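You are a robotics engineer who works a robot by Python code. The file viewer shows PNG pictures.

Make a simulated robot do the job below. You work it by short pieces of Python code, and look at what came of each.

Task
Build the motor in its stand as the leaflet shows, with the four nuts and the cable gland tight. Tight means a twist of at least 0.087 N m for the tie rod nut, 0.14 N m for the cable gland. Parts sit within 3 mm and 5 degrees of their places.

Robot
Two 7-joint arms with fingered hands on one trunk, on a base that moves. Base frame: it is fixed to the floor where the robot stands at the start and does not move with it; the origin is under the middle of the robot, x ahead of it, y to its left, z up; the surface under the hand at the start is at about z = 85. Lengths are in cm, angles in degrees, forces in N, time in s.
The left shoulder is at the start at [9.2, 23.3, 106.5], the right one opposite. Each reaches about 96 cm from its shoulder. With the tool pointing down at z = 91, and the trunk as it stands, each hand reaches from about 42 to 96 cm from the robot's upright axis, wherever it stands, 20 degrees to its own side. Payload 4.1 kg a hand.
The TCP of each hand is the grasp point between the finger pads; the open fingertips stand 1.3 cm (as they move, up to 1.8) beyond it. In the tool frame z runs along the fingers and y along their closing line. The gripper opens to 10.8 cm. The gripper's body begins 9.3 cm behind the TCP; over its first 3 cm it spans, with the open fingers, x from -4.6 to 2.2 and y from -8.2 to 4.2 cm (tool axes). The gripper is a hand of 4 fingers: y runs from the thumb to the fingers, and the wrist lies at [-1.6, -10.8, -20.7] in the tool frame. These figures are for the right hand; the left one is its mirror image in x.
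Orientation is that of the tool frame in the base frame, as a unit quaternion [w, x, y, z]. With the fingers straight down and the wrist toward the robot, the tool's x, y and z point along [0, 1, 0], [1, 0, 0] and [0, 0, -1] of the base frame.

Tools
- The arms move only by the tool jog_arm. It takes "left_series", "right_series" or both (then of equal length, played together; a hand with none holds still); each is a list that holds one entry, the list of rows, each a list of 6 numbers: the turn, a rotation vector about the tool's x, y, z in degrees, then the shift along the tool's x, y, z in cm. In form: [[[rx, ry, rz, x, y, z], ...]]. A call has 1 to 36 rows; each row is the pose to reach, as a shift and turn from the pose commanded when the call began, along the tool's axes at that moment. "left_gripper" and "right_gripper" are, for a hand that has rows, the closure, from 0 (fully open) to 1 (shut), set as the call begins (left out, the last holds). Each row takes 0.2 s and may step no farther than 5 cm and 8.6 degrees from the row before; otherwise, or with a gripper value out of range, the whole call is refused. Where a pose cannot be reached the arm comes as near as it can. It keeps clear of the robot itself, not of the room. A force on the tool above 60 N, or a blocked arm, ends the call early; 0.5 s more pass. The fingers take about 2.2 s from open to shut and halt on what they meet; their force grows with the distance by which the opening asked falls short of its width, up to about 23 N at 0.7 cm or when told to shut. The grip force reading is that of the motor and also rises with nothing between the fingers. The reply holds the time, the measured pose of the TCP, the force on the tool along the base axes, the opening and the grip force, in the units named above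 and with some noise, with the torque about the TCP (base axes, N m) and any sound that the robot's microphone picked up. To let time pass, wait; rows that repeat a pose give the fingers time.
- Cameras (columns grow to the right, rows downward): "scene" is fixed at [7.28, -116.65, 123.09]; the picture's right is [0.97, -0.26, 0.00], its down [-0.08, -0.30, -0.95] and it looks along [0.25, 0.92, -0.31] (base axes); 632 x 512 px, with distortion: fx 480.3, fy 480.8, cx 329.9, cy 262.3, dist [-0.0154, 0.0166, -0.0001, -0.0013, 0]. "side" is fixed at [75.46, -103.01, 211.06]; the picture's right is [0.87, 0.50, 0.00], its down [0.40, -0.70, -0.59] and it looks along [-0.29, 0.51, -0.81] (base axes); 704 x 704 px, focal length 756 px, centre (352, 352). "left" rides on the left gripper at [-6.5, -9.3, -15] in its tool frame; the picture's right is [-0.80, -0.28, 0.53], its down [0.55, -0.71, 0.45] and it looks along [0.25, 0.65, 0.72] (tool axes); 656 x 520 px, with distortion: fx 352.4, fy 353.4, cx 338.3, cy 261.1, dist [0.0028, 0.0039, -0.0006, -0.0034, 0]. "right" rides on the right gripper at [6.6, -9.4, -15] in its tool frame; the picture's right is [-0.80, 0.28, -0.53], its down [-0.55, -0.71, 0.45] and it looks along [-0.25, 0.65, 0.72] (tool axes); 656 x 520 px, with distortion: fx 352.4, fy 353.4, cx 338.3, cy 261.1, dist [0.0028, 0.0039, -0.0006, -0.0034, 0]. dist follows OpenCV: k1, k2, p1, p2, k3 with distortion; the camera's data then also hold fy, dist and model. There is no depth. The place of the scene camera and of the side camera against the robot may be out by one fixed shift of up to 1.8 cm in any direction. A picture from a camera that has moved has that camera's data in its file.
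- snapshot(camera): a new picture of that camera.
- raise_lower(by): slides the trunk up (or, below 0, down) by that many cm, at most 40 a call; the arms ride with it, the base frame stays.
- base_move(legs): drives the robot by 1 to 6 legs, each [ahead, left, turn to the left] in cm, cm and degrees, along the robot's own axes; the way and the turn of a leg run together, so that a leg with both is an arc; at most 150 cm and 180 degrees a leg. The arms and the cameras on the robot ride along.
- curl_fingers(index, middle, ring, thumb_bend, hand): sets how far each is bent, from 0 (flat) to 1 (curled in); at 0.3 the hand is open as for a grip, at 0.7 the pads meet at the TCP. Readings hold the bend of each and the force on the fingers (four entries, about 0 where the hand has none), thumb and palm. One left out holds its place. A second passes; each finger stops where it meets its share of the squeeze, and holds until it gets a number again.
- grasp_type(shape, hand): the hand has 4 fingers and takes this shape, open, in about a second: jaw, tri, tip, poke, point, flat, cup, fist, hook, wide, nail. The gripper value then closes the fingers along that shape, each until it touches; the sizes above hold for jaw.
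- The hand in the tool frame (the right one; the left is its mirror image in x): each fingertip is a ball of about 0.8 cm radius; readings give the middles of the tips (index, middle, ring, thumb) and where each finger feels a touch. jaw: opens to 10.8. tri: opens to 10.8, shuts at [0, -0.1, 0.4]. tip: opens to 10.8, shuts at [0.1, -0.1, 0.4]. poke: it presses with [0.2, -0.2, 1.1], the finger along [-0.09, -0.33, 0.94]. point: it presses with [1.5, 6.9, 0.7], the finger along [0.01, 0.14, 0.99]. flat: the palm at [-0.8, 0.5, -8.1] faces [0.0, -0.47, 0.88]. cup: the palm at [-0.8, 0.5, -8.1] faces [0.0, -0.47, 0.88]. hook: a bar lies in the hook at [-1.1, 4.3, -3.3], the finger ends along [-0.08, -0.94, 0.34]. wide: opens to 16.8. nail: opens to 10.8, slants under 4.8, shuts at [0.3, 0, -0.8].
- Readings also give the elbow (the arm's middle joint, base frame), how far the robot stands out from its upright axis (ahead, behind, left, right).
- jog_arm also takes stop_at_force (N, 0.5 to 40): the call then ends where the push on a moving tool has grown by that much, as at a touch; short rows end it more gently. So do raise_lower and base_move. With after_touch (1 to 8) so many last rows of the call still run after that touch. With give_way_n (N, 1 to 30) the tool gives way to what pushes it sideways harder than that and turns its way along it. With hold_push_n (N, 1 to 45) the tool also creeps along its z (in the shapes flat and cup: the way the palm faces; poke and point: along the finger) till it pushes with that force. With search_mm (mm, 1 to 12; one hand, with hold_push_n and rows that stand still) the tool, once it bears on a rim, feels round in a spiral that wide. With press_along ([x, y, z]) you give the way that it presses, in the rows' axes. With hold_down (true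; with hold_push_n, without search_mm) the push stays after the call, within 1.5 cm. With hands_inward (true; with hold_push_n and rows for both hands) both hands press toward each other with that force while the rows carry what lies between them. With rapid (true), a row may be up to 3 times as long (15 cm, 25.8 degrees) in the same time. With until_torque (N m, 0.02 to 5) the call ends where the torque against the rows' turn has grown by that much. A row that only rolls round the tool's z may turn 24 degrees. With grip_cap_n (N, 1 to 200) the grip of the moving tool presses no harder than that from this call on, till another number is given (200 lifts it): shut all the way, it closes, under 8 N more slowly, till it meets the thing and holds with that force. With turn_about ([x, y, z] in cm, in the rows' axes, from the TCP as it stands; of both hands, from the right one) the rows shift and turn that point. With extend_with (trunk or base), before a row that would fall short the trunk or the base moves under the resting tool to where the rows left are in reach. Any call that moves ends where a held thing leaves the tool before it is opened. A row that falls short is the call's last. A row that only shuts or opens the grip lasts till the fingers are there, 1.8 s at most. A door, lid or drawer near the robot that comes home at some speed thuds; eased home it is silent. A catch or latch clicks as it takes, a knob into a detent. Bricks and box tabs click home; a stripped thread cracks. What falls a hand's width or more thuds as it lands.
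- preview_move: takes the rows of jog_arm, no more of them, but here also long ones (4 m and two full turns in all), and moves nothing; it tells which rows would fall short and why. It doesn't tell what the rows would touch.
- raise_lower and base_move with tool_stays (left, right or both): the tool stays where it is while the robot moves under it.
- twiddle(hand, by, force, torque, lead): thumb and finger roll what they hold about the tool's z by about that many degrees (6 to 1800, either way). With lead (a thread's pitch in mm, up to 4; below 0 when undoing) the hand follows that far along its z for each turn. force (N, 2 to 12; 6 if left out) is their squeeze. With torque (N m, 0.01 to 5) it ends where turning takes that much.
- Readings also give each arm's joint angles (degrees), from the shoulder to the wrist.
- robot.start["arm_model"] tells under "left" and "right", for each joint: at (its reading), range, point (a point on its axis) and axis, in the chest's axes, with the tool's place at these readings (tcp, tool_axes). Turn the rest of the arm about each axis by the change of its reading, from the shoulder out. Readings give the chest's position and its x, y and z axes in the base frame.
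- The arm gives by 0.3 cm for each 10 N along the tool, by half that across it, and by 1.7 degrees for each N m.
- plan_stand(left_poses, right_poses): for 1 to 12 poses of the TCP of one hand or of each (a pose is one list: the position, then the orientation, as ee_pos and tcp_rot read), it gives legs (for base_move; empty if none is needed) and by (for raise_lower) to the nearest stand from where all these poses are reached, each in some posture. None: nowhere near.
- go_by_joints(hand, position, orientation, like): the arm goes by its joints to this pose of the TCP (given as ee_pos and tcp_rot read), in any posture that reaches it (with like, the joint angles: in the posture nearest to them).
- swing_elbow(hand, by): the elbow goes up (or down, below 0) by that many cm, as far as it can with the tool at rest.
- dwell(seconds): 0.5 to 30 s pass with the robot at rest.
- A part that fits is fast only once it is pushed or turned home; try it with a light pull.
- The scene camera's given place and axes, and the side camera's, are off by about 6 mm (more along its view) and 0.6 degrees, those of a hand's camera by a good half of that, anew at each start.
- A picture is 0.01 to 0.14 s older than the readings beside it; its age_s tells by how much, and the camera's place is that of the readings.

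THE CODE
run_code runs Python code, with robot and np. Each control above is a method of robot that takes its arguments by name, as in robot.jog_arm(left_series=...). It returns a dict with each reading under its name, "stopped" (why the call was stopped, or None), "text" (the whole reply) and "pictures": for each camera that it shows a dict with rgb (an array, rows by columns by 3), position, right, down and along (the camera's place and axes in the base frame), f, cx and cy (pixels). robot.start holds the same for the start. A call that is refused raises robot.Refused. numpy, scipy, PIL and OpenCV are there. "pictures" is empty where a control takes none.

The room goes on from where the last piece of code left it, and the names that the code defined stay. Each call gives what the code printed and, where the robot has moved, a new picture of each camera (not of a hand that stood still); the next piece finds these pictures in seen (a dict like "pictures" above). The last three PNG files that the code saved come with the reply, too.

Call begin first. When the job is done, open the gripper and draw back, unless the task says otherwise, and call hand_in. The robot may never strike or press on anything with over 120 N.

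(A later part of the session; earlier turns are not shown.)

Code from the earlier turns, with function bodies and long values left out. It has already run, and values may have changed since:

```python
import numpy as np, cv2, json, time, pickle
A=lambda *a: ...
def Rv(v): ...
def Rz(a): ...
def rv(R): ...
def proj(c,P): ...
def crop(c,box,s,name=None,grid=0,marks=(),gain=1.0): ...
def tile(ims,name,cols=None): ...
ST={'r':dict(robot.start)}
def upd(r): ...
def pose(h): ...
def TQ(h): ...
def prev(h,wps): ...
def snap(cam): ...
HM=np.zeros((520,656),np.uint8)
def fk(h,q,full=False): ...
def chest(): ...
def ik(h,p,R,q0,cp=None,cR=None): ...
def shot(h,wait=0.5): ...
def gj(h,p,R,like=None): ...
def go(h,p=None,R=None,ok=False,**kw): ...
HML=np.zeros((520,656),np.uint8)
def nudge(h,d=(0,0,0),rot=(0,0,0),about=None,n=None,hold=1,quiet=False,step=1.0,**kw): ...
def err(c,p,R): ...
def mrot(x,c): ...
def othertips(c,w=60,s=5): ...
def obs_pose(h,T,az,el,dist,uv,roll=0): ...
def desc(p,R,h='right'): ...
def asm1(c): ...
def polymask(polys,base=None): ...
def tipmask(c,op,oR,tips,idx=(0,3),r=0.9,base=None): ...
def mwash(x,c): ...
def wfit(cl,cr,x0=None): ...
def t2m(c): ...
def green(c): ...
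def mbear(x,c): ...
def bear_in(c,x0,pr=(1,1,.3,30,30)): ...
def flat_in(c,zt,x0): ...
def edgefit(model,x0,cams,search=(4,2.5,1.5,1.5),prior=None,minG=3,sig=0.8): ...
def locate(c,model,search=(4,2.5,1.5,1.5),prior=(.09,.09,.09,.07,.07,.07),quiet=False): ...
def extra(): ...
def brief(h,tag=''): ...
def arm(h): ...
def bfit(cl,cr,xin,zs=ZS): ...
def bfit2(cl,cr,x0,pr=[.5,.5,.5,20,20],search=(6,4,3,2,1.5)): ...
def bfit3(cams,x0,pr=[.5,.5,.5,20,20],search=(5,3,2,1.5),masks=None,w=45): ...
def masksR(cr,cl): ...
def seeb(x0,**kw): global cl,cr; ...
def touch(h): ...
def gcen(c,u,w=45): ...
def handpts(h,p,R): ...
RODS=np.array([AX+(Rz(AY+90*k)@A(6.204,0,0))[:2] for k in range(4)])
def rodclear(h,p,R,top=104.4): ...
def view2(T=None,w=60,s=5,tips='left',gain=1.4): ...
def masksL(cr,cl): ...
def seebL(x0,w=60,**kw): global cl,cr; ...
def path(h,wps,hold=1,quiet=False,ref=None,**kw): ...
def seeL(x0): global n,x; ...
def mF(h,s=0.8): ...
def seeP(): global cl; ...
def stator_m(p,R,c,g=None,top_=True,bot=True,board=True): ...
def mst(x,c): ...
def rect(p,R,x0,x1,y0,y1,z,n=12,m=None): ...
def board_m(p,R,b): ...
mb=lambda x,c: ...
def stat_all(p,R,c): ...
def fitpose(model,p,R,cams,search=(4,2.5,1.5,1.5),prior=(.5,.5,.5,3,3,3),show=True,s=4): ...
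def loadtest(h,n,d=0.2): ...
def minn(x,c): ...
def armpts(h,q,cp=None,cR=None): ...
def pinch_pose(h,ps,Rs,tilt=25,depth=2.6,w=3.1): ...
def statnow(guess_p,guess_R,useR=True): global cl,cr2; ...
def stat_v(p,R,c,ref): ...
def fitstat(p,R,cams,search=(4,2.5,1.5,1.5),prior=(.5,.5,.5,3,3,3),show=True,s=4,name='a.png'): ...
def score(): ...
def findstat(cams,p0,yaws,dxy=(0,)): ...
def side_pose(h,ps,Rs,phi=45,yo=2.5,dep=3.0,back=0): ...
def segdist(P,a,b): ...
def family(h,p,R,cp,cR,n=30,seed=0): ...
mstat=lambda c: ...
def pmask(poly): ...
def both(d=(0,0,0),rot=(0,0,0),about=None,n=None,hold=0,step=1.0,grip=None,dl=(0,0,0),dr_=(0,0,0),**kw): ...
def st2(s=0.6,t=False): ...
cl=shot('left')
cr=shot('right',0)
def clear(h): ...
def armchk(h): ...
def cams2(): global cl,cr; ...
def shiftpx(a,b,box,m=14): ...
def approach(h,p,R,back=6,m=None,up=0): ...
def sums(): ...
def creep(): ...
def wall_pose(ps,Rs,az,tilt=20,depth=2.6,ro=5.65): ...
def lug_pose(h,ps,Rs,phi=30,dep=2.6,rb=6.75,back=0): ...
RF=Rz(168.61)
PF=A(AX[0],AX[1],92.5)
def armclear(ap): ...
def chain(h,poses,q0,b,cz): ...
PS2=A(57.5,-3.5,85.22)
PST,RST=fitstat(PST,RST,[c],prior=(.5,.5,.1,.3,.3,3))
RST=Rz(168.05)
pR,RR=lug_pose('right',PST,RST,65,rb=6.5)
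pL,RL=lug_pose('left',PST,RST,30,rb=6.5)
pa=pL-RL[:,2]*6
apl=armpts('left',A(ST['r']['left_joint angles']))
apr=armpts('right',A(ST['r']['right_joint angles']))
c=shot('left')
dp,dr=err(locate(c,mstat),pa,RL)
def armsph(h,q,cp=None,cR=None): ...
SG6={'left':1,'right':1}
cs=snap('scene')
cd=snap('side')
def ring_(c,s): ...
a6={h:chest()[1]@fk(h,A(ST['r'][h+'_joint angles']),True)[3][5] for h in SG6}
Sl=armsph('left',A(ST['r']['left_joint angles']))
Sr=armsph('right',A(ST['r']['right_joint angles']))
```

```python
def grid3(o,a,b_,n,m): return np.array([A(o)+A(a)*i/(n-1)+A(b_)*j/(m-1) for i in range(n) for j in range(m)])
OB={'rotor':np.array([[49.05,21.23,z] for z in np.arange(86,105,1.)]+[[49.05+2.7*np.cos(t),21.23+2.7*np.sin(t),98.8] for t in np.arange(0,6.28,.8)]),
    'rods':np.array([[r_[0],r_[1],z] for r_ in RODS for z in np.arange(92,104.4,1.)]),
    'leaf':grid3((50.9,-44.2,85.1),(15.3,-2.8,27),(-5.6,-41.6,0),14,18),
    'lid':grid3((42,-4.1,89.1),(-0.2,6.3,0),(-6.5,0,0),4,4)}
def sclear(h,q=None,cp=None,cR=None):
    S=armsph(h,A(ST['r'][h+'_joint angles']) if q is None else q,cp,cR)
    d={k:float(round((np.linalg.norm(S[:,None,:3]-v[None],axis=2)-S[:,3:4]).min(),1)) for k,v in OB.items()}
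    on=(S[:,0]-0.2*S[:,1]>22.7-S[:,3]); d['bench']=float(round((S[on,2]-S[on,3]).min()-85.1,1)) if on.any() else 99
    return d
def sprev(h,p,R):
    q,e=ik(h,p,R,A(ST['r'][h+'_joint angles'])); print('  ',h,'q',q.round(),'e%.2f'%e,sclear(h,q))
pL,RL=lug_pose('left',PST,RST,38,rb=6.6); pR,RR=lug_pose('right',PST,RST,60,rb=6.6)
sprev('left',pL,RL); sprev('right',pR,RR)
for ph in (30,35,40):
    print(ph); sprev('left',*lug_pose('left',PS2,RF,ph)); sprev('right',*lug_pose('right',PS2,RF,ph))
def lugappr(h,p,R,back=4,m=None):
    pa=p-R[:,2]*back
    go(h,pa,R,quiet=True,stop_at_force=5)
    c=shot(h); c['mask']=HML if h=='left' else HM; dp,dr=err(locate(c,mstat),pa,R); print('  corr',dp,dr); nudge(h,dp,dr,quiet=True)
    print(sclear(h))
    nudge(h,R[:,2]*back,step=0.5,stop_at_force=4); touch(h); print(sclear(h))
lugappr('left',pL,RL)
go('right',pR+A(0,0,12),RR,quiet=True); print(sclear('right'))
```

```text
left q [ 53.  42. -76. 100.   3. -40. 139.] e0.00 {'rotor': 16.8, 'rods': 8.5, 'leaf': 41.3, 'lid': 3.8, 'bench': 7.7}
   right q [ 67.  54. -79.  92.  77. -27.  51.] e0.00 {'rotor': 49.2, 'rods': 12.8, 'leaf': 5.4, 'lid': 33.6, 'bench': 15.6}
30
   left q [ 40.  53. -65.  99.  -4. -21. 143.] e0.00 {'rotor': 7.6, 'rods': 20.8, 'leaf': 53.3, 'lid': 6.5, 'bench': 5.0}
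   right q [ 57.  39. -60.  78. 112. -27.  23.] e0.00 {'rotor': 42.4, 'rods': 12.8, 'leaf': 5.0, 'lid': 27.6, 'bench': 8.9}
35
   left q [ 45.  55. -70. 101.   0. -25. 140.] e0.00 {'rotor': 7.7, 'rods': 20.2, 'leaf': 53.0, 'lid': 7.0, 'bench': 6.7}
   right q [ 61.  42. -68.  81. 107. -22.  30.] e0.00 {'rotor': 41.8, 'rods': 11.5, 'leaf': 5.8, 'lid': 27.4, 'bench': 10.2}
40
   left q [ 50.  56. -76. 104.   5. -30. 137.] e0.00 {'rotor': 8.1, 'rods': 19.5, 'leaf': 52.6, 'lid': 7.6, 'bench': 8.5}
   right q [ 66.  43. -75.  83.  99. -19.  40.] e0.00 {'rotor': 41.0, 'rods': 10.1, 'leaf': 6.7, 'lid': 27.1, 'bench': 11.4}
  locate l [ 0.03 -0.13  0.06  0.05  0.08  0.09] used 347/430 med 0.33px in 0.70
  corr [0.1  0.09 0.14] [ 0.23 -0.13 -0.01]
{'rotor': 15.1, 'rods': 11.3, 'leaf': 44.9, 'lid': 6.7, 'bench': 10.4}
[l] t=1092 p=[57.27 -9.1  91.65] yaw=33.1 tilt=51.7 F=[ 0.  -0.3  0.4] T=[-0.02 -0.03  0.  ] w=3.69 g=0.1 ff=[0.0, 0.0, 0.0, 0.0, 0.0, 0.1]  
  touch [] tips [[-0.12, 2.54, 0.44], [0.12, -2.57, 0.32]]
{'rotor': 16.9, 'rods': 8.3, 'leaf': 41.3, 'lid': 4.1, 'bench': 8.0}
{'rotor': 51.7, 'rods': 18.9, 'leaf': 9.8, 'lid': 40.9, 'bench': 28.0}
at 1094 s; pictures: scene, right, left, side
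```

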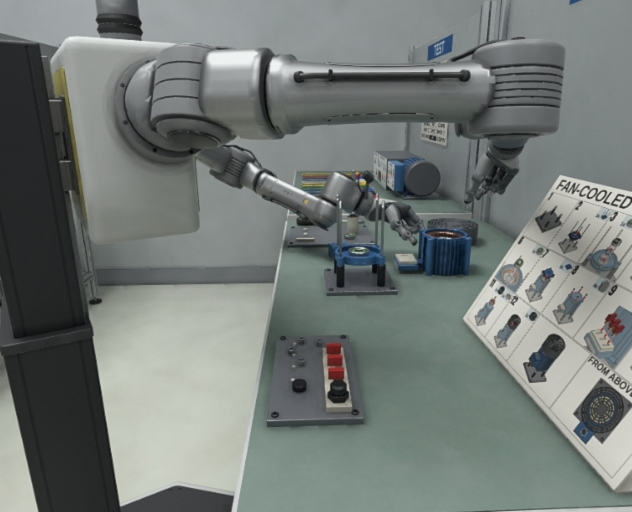

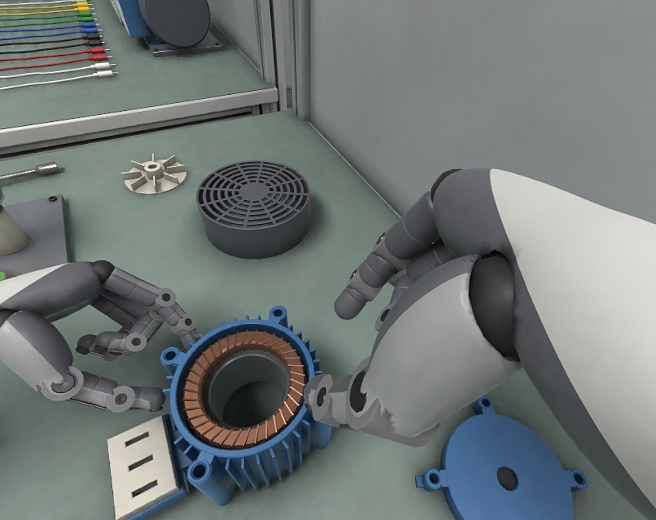

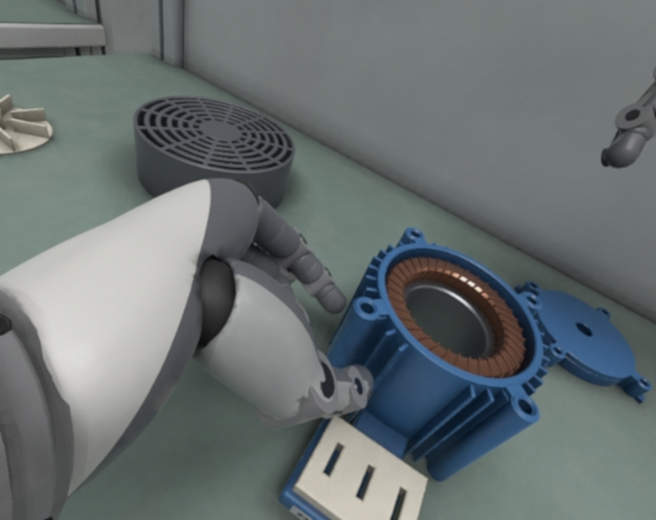

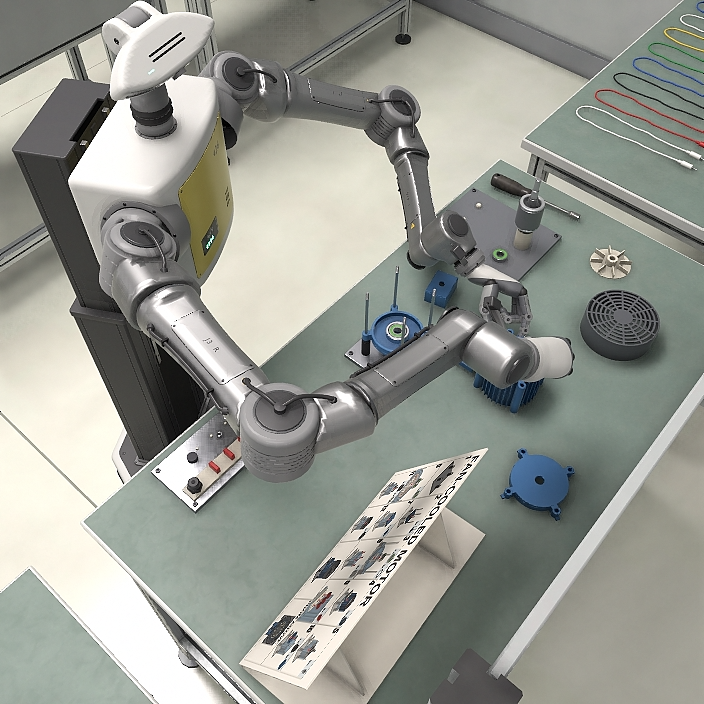

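```python
lugappr('right',pR,RR,back=4)
if not ST['r']['stopped']:
    both(n=1,hold=10,grip=1.0,grip_cap_n=200); st2(t=True); sums()
```

```text
locate r [-0.02 -0.06 -0.09  0.01 -0.22  0.05] used 407/430 med 0.22px in 0.83
  corr [ 0.18 -0.13 -0.15] [ 0.09 -0.22 -0.14]
{'rotor': 51.6, 'rods': 15.7, 'leaf': 4.2, 'lid': 37.1, 'bench': 19.3}
[r] t=1102 p=[ 64.69 -20.42  91.64] yaw=33.0 tilt=30.0 F=[-0.3  0.4  0. ] T=[ 0.04 -0.01 -0.02] w=3.27 g=0.0 ff=[0.0, 0.1, 0.0, 0.0, 0.0, 0.0]  
  touch [] tips [[-0.02, 2.46, 0.45], [-0.14, -2.58, 0.24]]
{'rotor': 49.0, 'rods': 12.7, 'leaf': 5.6, 'lid': 33.5, 'bench': 15.8}
zl 91.57 zr 91.41 FL [-3.55  6.69 -0.12] FR [ 2.54 -6.23 -0.07] sum [-1.01  0.46 -0.19] ff [22.0, 0.0, 0.1, 0.0, 20.4] [19.3, 0.1, 0.1, 0.0, 21.0]
  touch [' [[-0.19, 0.46, 0.64], -, -, [-0.19, -0.58, 0.38]]'] tips [[-0.17, 0.88, 0.38], [-0.1, -1.13, 0.28]]
  touch [' [[0.41, 0.53, 0.51], -, -, [0.22, -0.56, 0.38]]'] tips [[0.12, 0.85, 0.35], [0.14, -1.12, 0.27]]
     sumN 42 40 g 22.3 22.7 w 0.49 0.64
at 1106 s; pictures: scene, right, left, side
```

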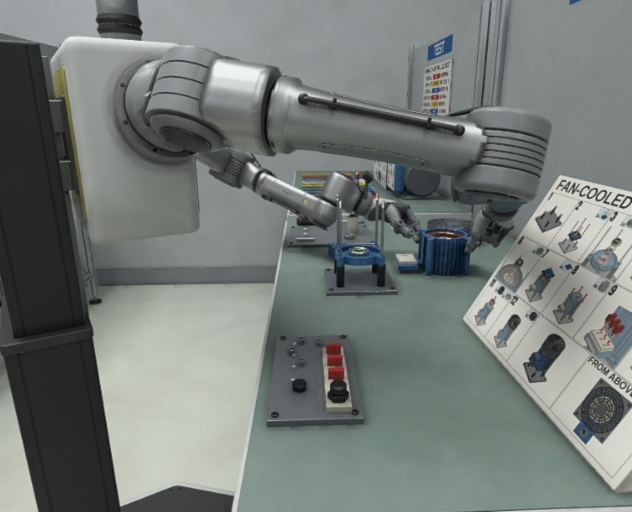

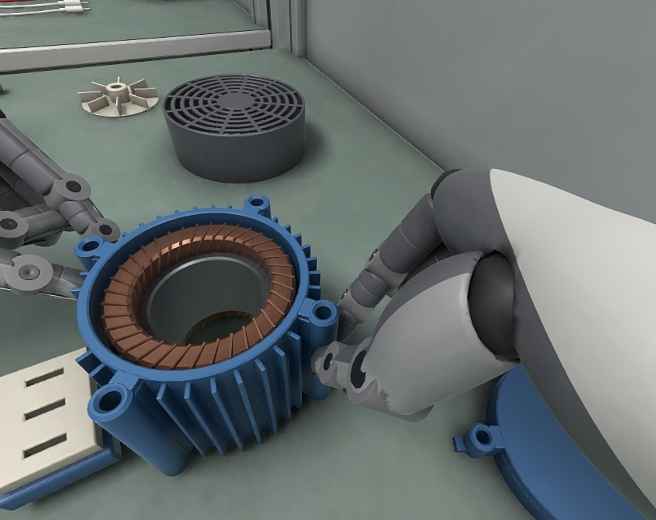

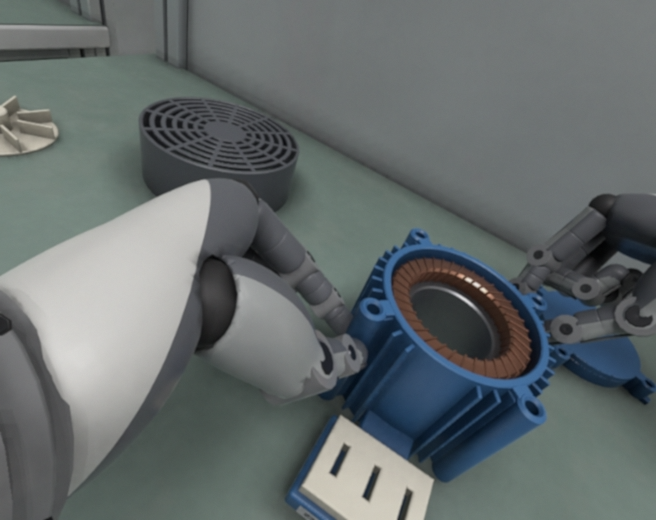

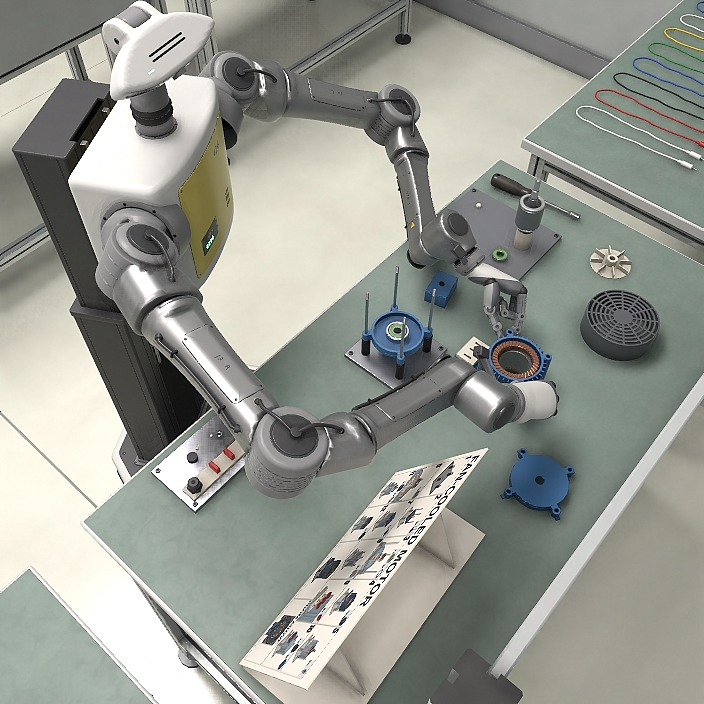

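```python
def odir():
    o=pose('left')[0]-pose('right')[0]; o[2]=0; return o/np.linalg.norm(o)
def st3(s=0.6,t=False):
    r=upd(robot.dwell(seconds=s)); fl,fr=A(r['left_mean force']),A(r['right_mean force']); o=odir(); tg=A(o[1],-o[0],0)
    print('z %.2f %.2f gap %.2f push %.1f %.1f tang %.1f %.1f Fz %.1f %.1f ='%(r['left_ee_pos'][2],r['right_ee_pos'][2],(pose('left')[0]-pose('right')[0])@o,fl@o,-fr@o,fl@tg,fr@tg,fl[2],fr[2]),round(fl[2]+fr[2],1),'ff',A(r['left_finger forces'])[[0,4]],A(r['right_finger forces'])[[0,4]],'g',r['left_grip_force'],r['right_grip_force'])
    if t: touch('left'); touch('right')
    return fl,fr
o=odir()
for k in range(5):
    both(dl=-o*0.18,dr_=o*0.18,n=2); fl,fr=st3(t=k in(2,4))
    if fl@o>36: break
```

```text
z 91.58 91.42 gap 14.28 push 11.4 9.6 tang -0.7 -2.0 Fz -0.1 0.1 = -0.0 ff [22.3 22.7] [19.7 22. ] g 22.9 23.0
z 91.58 91.43 gap 14.24 push 14.2 13.7 tang -0.7 -0.7 Fz 0.1 0.1 = 0.2 ff [23.4 23.7] [21.4 22.5] g 23.1 23.2
z 91.55 91.63 gap 14.11 push 19.6 17.2 tang -2.4 -0.9 Fz 0.3 0.3 = 0.6 ff [23.9 26.8] [22.4 23.5] g 22.7 22.9
  touch [' [[-0.11, 0.54, 0.47], -, -, [-0.2, -0.72, 0.38]]'] tips [[-0.17, 0.88, 0.38], [-0.04, -1.17, 0.34]]
  touch [' [[0.27, 0.57, 0.5], -, -, [0.22, -0.72, 0.46]]'] tips [[0.12, 0.85, 0.35], [0.13, -1.18, 0.34]]
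z 91.49 91.63 gap 14.09 push 22.6 20.6 tang -3.2 -0.8 Fz -0.1 0.2 = 0.2 ff [24.  27.4] [23.3 24.7] g 22.5 23.1
z 91.50 91.64 gap 14.03 push 26.4 23.6 tang -1.7 -1.3 Fz -0.1 0.2 = 0.1 ff [25.7 27.9] [23.9 25.9] g 23.3 23.0
  touch [' [[-0.18, 0.48, 0.44], -, -, [-0.2, -0.78, 0.47]]'] tips [[-0.11, 0.83, 0.41], [-0.01, -1.23, 0.37]]
  touch [' [[0.3, 0.52, 0.5], -, -, [0.12, -0.72, 0.34]]'] tips [[0.12, 0.85, 0.35], [0.13, -1.18, 0.34]]
at 1114 s; pictures: scene, side
```

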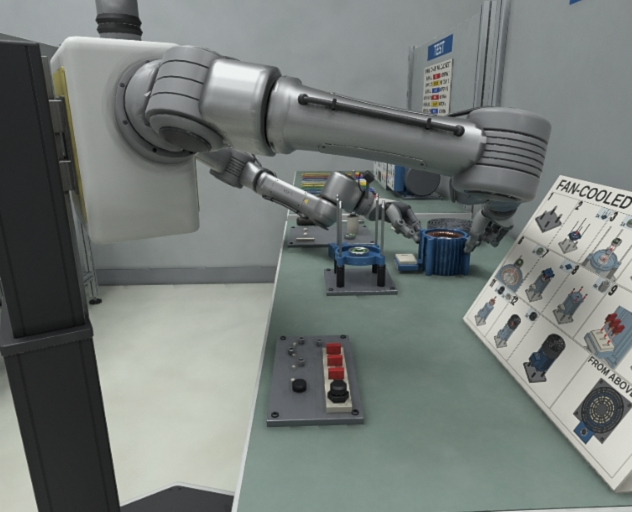

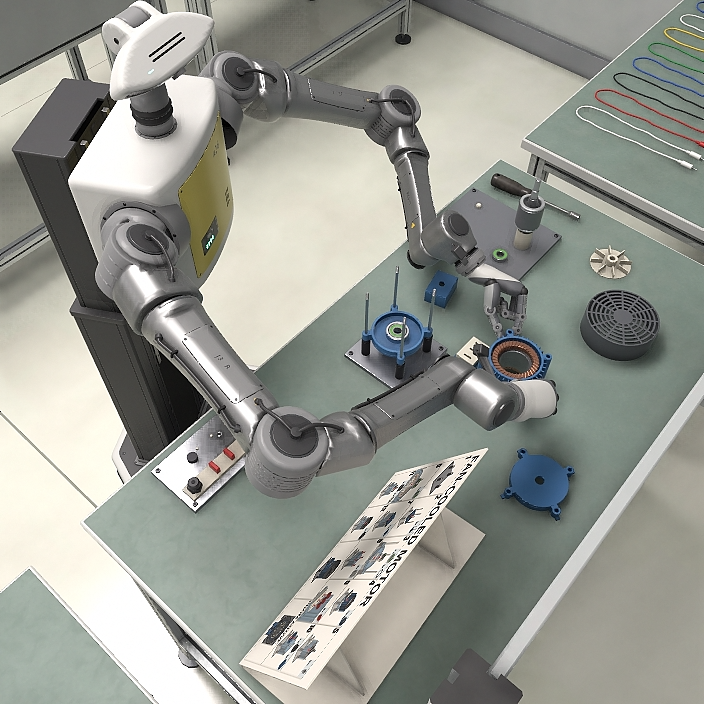

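```python
for k in range(8):
    both(dl=-o*0.18,dr_=o*0.18,n=2); fl,fr=st3(t=k in(3,))
    if (fl@o-fr@o)/2>40: break
touch('left'); touch('right')
def cams2():
    global cl,cr
    cl=shot('left',0); cr=shot('right',0); cl['mask']=HML; cr['mask']=HM; return [cl,cr]
REF=cams2()
def creep(): a=cams2(); print('   creep px L',shiftpx(REF[0],a[0],(358,290,400,325)),'R',shiftpx(REF[1],a[1],(290,290,335,330)))
for k in range(4):
    both((0,0,0.15),n=2); st3(); creep()
```

```text
z 91.50 91.69 gap 13.97 push 30.0 26.8 tang -2.9 -1.2 Fz 0.2 0.1 = 0.2 ff [26.4 29.8] [24.9 27. ] g 23.2 22.7
z 91.61 91.71 gap 13.74 push 32.8 29.6 tang -4.6 -0.2 Fz -0.3 -0.2 = -0.5 ff [26.1 31.6] [26.  27.2] g 22.8 23.4
z 91.49 91.61 gap 13.70 push 33.7 31.2 tang -4.0 0.3 Fz 0.2 -0.2 = 0.0 ff [27.6 30.4] [27.5 27. ] g 22.7 22.9
z 91.48 91.60 gap 13.51 push 36.6 32.3 tang -4.9 1.0 Fz 0.2 0.0 = 0.2 ff [31.1 30.4] [26.8 28.1] g 22.5 23.1
  touch [' [[-0.22, 0.48, 0.57], -, -, [-0.14, -0.94, 0.5]]'] tips [[-0.11, 0.83, 0.41], [-0.02, -1.38, 0.31]]
  touch [' [[0.19, 0.57, 0.4], -, -, [0.21, -0.91, 0.4]]'] tips [[0.12, 1.05, 0.38], [0.0, -1.39, 0.26]]
z 91.61 91.70 gap 13.35 push 39.9 34.9 tang -6.1 1.0 Fz -0.2 0.0 = -0.2 ff [33.7 31.5] [32.8 27.1] g 22.6 23.5
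z 91.58 91.70 gap 13.44 push 46.4 38.7 tang -6.5 0.0 Fz 0.0 0.0 = 0.0 ff [39.  32.3] [37.1 26.7] g 22.7 22.9
  touch [' [[-0.28, 0.49, 0.78], -, -, [-0.08, -1.14, 0.45]]'] tips [[-0.17, 0.74, 0.41], [-0.01, -1.52, 0.32]]
  touch [' [[0.19, 0.75, 0.73], -, -, [0.04, -0.91, 0.39]]'] tips [[0.12, 1.05, 0.38], [0.0, -1.39, 0.26]]
z 91.59 91.71 gap 13.44 push 45.4 38.2 tang -6.1 0.3 Fz -1.4 -1.3 = -2.7 ff [38.3 31.6] [37.2 26.5] g 23.1 23.3
   creep px L [-0.07  0.05] R [0.02 0.08]
z 91.62 91.72 gap 13.43 push 44.3 38.3 tang -5.5 -0.0 Fz -5.4 -2.7 = -8.2 ff [38.7 30.8] [37.4 26.3] g 22.7 22.7
   creep px L [-0.51  0.24] R [0.   0.17]
z 91.49 91.74 gap 13.31 push 43.8 39.0 tang -4.9 1.0 Fz -7.4 -5.8 = -13.2 ff [37.  31.8] [38.  25.4] g 23.4 23.5
   creep px L [-0.83  0.49] R [0.02 0.22]
z 91.51 91.81 gap 13.20 push 44.6 39.7 tang -3.8 1.4 Fz -8.9 -7.6 = -16.5 ff [36.6 32.3] [40.  24.3] g 22.9 23.0
   creep px L [-0.77  0.6 ] R [0.25 0.08]
at 1129 s; pictures: scene, left, side
```

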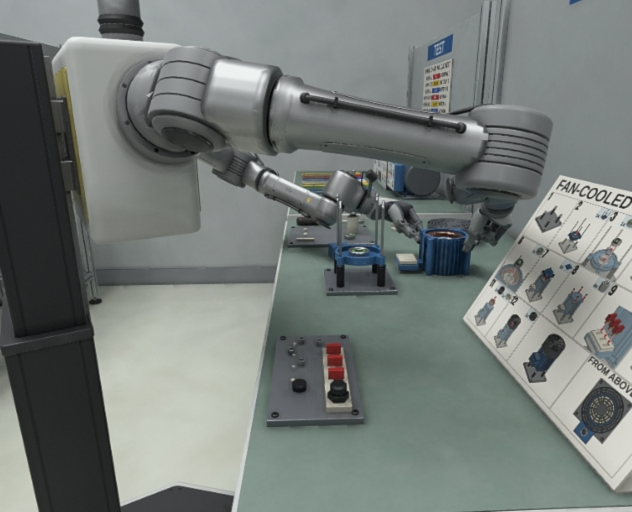

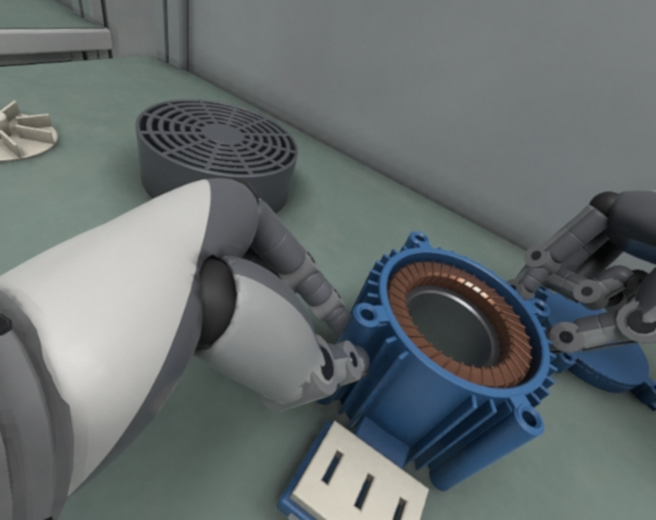

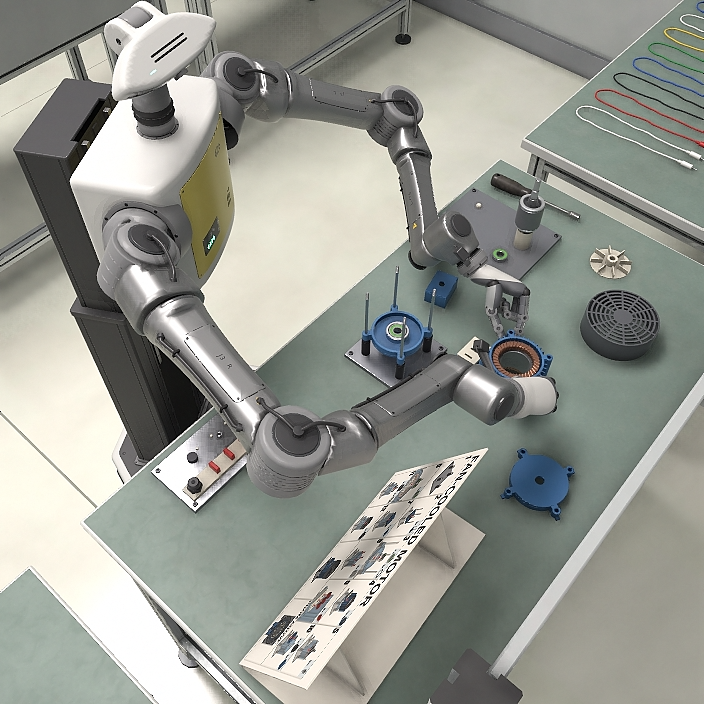

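```python
for k in range(6):
    both((0,0,0.15),n=2); fl,fr=st3(); creep()
touch('left'); touch('right')
for k in range(3):
    st3(3.0); creep()
```

```text
z 91.61 91.82 gap 13.28 push 43.0 40.4 tang -1.1 0.3 Fz -11.2 -9.1 = -20.3 ff [35.3 31.9] [40.3 24.4] g 22.9 23.1
   creep px L [-1.14  0.69] R [0.22 0.23]
z 91.82 91.76 gap 13.28 push 41.2 40.2 tang -1.4 1.0 Fz -12.7 -12.8 = -25.5 ff [37.  28.5] [40.6 23.3] g 23.3 23.2
   creep px L [-1.09  1.27] R [0.83 1.08]
z 91.85 91.85 gap 13.19 push 40.6 39.9 tang -1.4 0.3 Fz -13.4 -12.9 = -26.2 ff [38.  27.7] [41.2 23.4] g 23.1 23.1
   creep px L [-0.98  1.9 ] R [0.74 1.78]
z 92.08 92.12 gap 13.35 push 40.4 39.9 tang -1.3 0.4 Fz -13.7 -13.3 = -27.0 ff [38.1 27.7] [41.6 22.7] g 23.4 22.4
   creep px L [-1.06  2.77] R [0.3 2.6]
z 92.23 92.18 gap 13.37 push 39.5 39.5 tang -2.1 1.7 Fz -14.6 -13.4 = -28.0 ff [37.9 27.4] [41.6 22.4] g 23.3 23.5
   creep px L [-1.09  3.64] R [0.12 3.31]
z 92.28 92.33 gap 13.40 push 39.2 39.3 tang -2.1 1.4 Fz -14.4 -13.7 = -28.1 ff [38.9 26.4] [42.1 22. ] g 22.8 23.3
   creep px L [-1.22  4.46] R [0.19 4.4 ]
  touch [] tips [[-0.11, 0.76, 0.38], [-0.01, -1.52, 0.32]]
  touch [] tips [[0.07, 1.09, 0.42], [0.04, -1.41, 0.25]]
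z 92.28 92.33 gap 13.40 push 39.5 39.7 tang -1.9 1.5 Fz -14.6 -13.5 = -28.1 ff [38.9 26.3] [42.3 22.1] g 23.1 22.7
   creep px L [-1.22  4.45] R [0.19 4.38]
z 92.28 92.33 gap 13.40 push 39.5 39.7 tang -1.7 1.5 Fz -14.4 -13.4 = -27.8 ff [38.9 26.4] [42.3 22. ] g 23.0 23.1
   creep px L [-1.22  4.47] R [0.19 4.38]
z 92.28 92.33 gap 13.40 push 39.6 39.6 tang -1.7 1.5 Fz -14.4 -13.5 = -28.0 ff [38.9 26.3] [42.3 22. ] g 22.8 22.7
   creep px L [-1.22  4.47] R [0.2 4.4]
at 1147 s; pictures: scene, right, left, side
```

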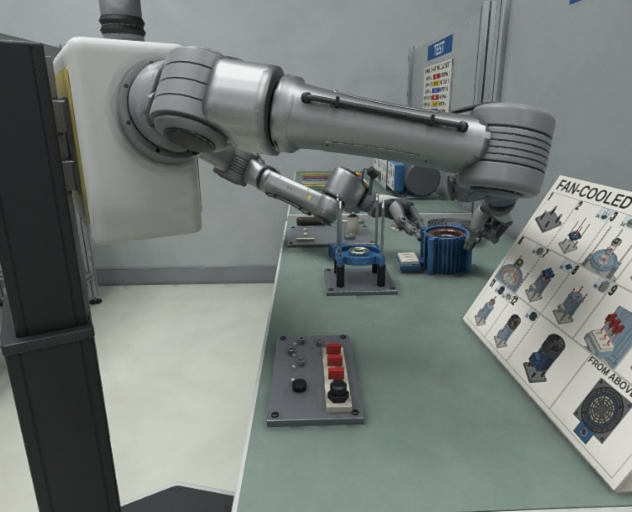

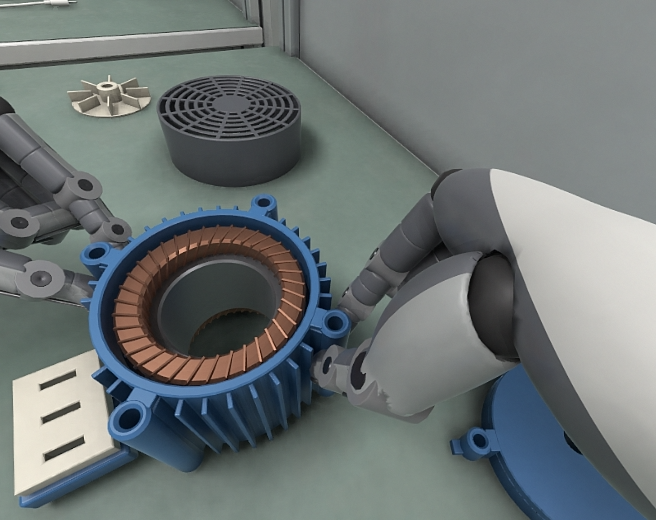

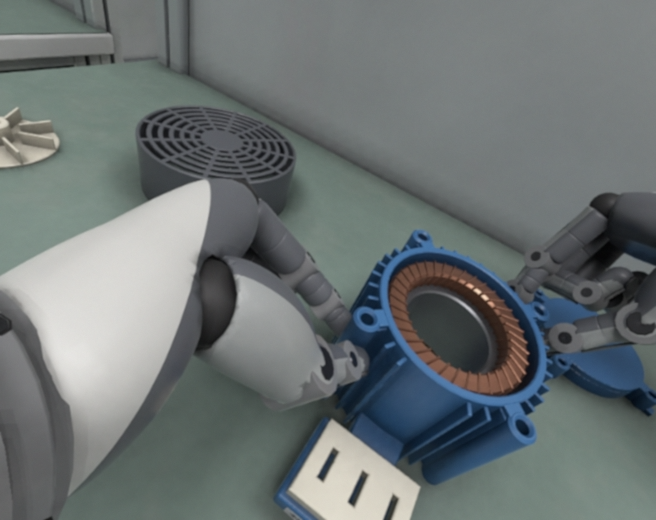

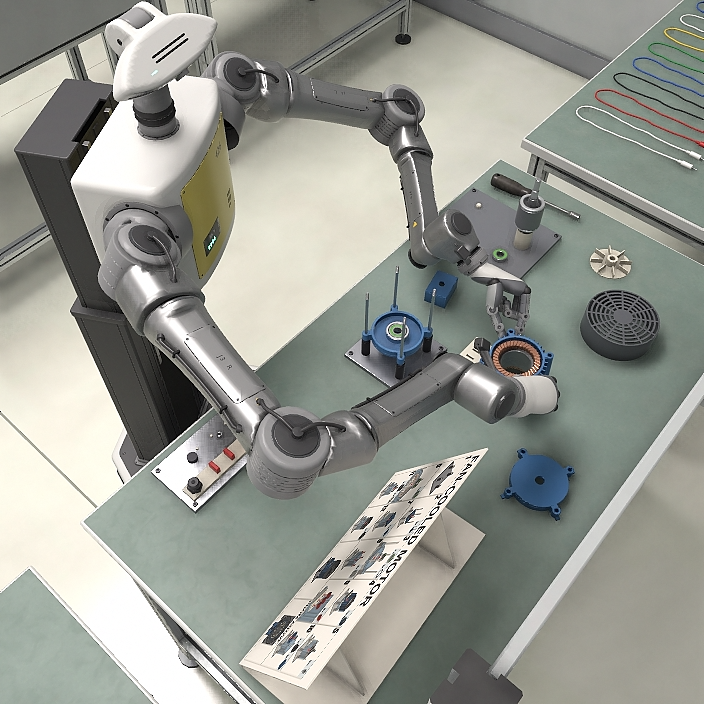

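```python
st3(t=True); cc=cams2()
best=[]
oo=odir()
for th in (0,-3,-6,3,6):
    R0=Rv(oo*th)@RST; p0=PST+A(0,0,0.5)+(RST@A(0,0,6.1)-R0@A(0,0,6.1))
    a,b_=fitstat(p0,R0,cc,(7,4,2,1.5),(1,1,1,5,5,5),show=False); best.append((score(),a,b_)); print(th,round(score(),2),a,rv(b_@RST.T),ST['inf'])
_,ps,Rs=max(best,key=lambda a:a[0]); ps,Rs=fitstat(ps,Rs,cc,s=3)
print(ps,rv(Rs@RST.T),'tilt about diag',rv(Rs@RST.T)@oo)
for h in ('left','right'):
    p,R=pose(h); T=A(ST['r'][h+'_fingertips'])[[0,3]]@R.T+p
    print(h,(T-ps)@Rs@Rz(-45), 'R err',rv(R@(RL if h=='left' else RR).T),'T',TQ(h))
```

```text
z 92.28 92.33 gap 13.40 push 39.4 39.8 tang -2.1 1.2 Fz -14.3 -13.6 = -27.8 ff [39.1 26.4] [42.3 22. ] g 22.6 23.0
  touch [' [[-0.32, 0.65, 0.89], -, -, [-0.24, -1.11, 0.51]]'] tips [[-0.11, 0.76, 0.38], [-0.01, -1.52, 0.32]]
  touch [' [[0.23, 1.17, 0.99], -, -, [0.14, -0.84, 0.31]]'] tips [[0.07, 1.09, 0.42], [0.04, -1.41, 0.25]]
0 168.0 [ 61.1  -14.98  85.72] [-0.59 -1.09 -0.18] used 420/860 med 0.83px in 0.40
-3 214.2 [ 61.42 -14.67  85.72] [ 1.91 -4.13 -0.33] used 476/860 med 0.67px in 0.45
-6 206.64 [ 61.64 -14.71  85.88] [ 2.43 -5.83 -0.79] used 492/860 med 0.74px in 0.42
3 153.66 [ 60.67 -15.15  85.71] [-1.77  1.82 -0.06] used 394/860 med 0.77px in 0.39
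6 138.75 [ 60.35 -15.24  85.74] [-2.76  4.97  0.85] used 375/860 med 0.80px in 0.37
  fit [ 0.13 -0.08 -0.01 -0.3  -0.29 -0.35] used 521/860 med 0.68px in 0.44
[ 61.56 -14.75  85.71] [ 1.6  -4.42 -0.66] tilt about diag -4.608603574067976
left [[ 6.4  -1.27  6.45]
 [ 6.44  1.01  6.59]] R err [1.27 0.97 1.16] T [0.23 0.07 0.12]
right [[-6.41 -1.32  6.08]
 [-6.49  1.17  6.41]] R err [-1.2  -0.95 -1.41] T [-0.23 -0.28 -0.35]
at 1147 s; pictures: scene, side
```

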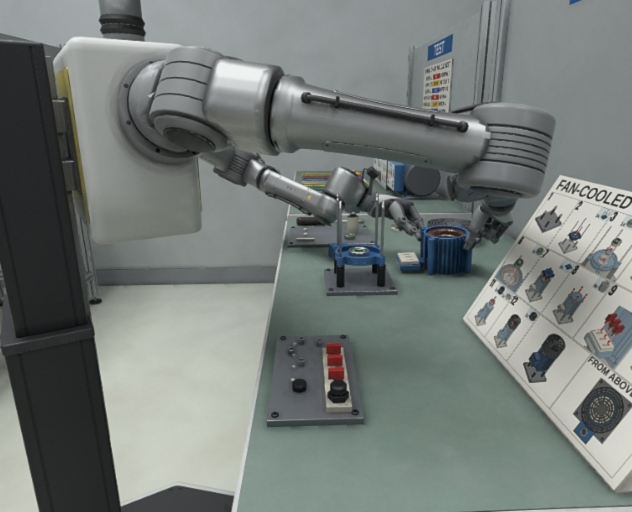

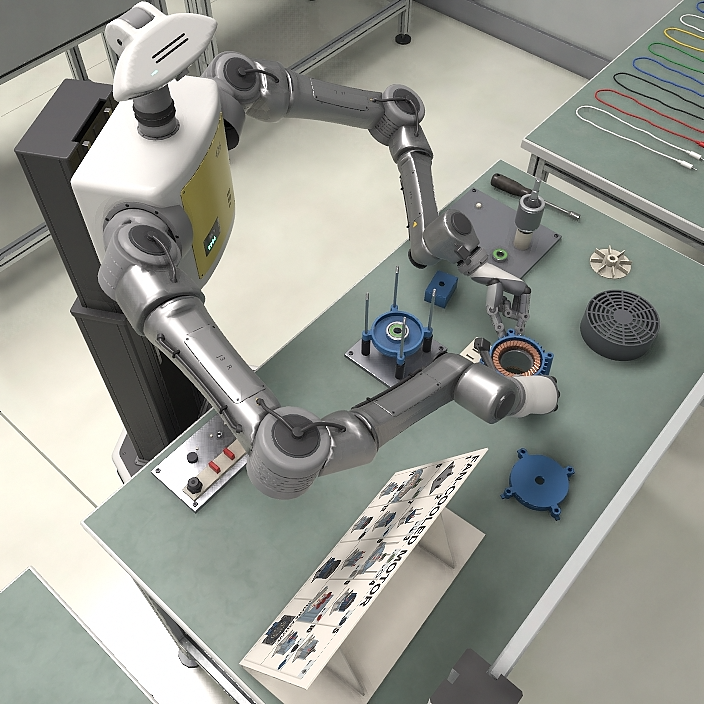

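```python
for k in range(12):
    both((0,0,-0.15),n=2); r=upd(robot.dwell(seconds=0.5)); fz=r['left_mean force'][2]+r['right_mean force'][2]
    if fz>-3: break
st3()
o=odir()
both(dl=o*1.0,dr_=-o*1.0,n=6); st3()
both(dl=o*0.5,dr_=-o*0.5,n=4); st3()
both(n=1,hold=6,grip=0.68); st3()
both(dl=o*1.5,dr_=-o*1.5,n=4); st3()
cc=cams2(); PST,RST=fitstat(PST,RST,cc,(7,4,2,1.5),(1,1,.2,.5,.5,4),s=3); print(PST,rv(RST))
def lug2(h,ps,Rs,phi,roll=8,yaw=4,**k):
    p,R=lug_pose(h,ps,Rs,phi,**k); c_=p+R[:,2]*0.35; dg=Rs@A(np.cos(np.radians(-45)),np.sin(np.radians(-45)),0)
    Q=Rv(dg*roll)@Rv(Rs[:,2]*yaw*(1 if h=='left' else -1)); R=Q@R
    return c_-R[:,2]*0.35,R
for h in ('left','right'):
    p,R=lug2(h,PST,RST,40); print(h,(A([[0,1.2,.35],[0,-1.2,.35]])@R.T+p-PST)@RST@Rz(-45))
for b in [(-21,-38,21),(-24,-36,18)]:
  cR=Rz(b[2]); print(b)
  for h,ph in (('left',38),('right',58)):
    q=A(ST['r'][h+'_joint angles'])
    for P_,R_ in ((PST,RST),(PST+A(0,0,21),RST),(PF+A(0,0,13.5),RF),(PF,RF)):
        cp=A(b[0],b[1],124); q,e=ik(h,*lug2(h,P_,R_,ph),q,cp,cR); print('  ',h[0],q.round(),'e%.2f'%e,sclear(h,q,cp,cR))
```

```text
z 91.82 91.80 gap 13.38 push 38.3 40.6 tang 3.0 5.2 Fz 1.4 -1.6 = -0.3 ff [42.6 26.4] [48.7 23.5] g 23.6 22.5
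z 91.74 91.80 gap 13.43 push 15.7 20.1 tang 7.1 5.1 Fz -1.2 -1.3 = -2.5 ff [29.1 19.7] [32.3 20.6] g 23.0 23.1
z 91.78 91.71 gap 13.87 push 8.1 12.0 tang 6.4 6.3 Fz -0.6 -1.2 = -1.8 ff [25.4 18.7] [26.3 19.4] g 22.8 23.4
z 91.80 91.81 gap 12.96 push 0.2 2.2 tang 0.2 2.0 Fz -0.3 0.2 = -0.1 ff [0.1 0. ] [3. 0.] g 0.1 0.0
z 91.84 91.79 gap 15.76 push -0.1 -0.1 tang 0.3 -0.2 Fz 0.1 0.4 = 0.5 ff [0. 0.] [0. 0.] g 0.0 0.0
  fit [ 0.07 -0.07  0.05 -0.27  0.27 -1.02] used 433/860 med 0.64px in 0.47
[ 60.95 -14.92  85.27] [  0.36   0.44 167.03]
left [[ 6.83 -1.19  5.96]
 [ 6.67  1.19  6.3 ]]
right [[-6.83 -1.19  5.96]
 [-6.67  1.19  6.3 ]]
(-21, -38, 21)
   l [ 70.  31. -90.  66.  35. -17. 129.] e0.00 {'rotor': 16.5, 'rods': 6.8, 'leaf': 41.5, 'lid': 6.5, 'bench': 10.5}
   l [ 93.  42. -97.  82.  61. -23. 124.] e0.00 {'rotor': 25.3, 'rods': 15.9, 'leaf': 47.0, 'lid': 27.8, 'bench': 31.8}
   l [ 82.  64. -89. 132.  27. -49. 153.] e0.00 {'rotor': 39.1, 'rods': 19.8, 'leaf': 54.8, 'lid': 31.9, 'bench': 32.8}
   l [ 65.  57. -91. 123.   7. -47. 157.] e0.00 {'rotor': 33.8, 'rods': 12.2, 'leaf': 49.3, 'lid': 20.2, 'bench': 19.3}
   r [ 74.  26. -67.  30. 106. -48.  12.] e0.00 {'rotor': 47.4, 'rods': 14.4, 'leaf': 5.5, 'lid': 35.0, 'bench': 16.3}
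   r [ 88.  38. -71.  46. 108. -58.  28.] e0.00 {'rotor': 55.4, 'rods': 28.5, 'leaf': 16.7, 'lid': 47.7, 'bench': 34.2}
   r [ 89.  69. -84. 118.  82. -41.  79.] e0.00 {'rotor': 57.8, 'rods': 21.1, 'leaf': 25.7, 'lid': 45.2, 'bench': 37.0}
   r [ 75.  64. -89. 115.  60. -33.  87.] e0.00 {'rotor': 53.1, 'rods': 10.6, 'leaf': 19.1, 'lid': 36.0, 'bench': 23.5}
(-24, -36, 18)
   l [ 70.  29. -90.  61.  38. -16. 128.] e0.00 {'rotor': 16.5, 'rods': 6.7, 'leaf': 41.5, 'lid': 6.5, 'bench': 10.5}
   l [ 93.  41. -97.  78.  63. -24. 123.] e0.00 {'rotor': 25.3, 'rods': 15.9, 'leaf': 47.0, 'lid': 27.8, 'bench': 31.8}
   l [ 83.  63. -89. 129.  28. -51. 154.] e0.00 {'rotor': 39.1, 'rods': 19.8, 'leaf': 54.8, 'lid': 31.9, 'bench': 32.8}
   l [ 66.  56. -91. 121.   8. -48. 159.] e0.00 {'rotor': 33.8, 'rods': 12.2, 'leaf': 49.3, 'lid': 20.2, 'bench': 19.3}
   r [ 71.  23. -50.  33.  89. -52.  13.] e3.16 {'rotor': 47.1, 'rods': 12.0, 'leaf': 5.5, 'lid': 33.5, 'bench': 16.1}
   r [ 87.  27. -48.  30.  90. -67.  18.] e1.63 {'rotor': 55.1, 'rods': 24.1, 'leaf': 16.3, 'lid': 46.8, 'bench': 32.2}
   r [ 66.  57. -49. 110.  79. -64.  66.] e0.00 {'rotor': 57.8, 'rods': 21.1, 'leaf': 25.7, 'lid': 45.2, 'bench': 26.4}
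   r [ 54.  53. -54. 108.  67. -55.  64.] e0.00 {'rotor': 53.1, 'rods': 10.6, 'leaf': 19.1, 'lid': 36.0, 'bench': 19.2}
at 1170 s; pictures: scene, right, left, side
```

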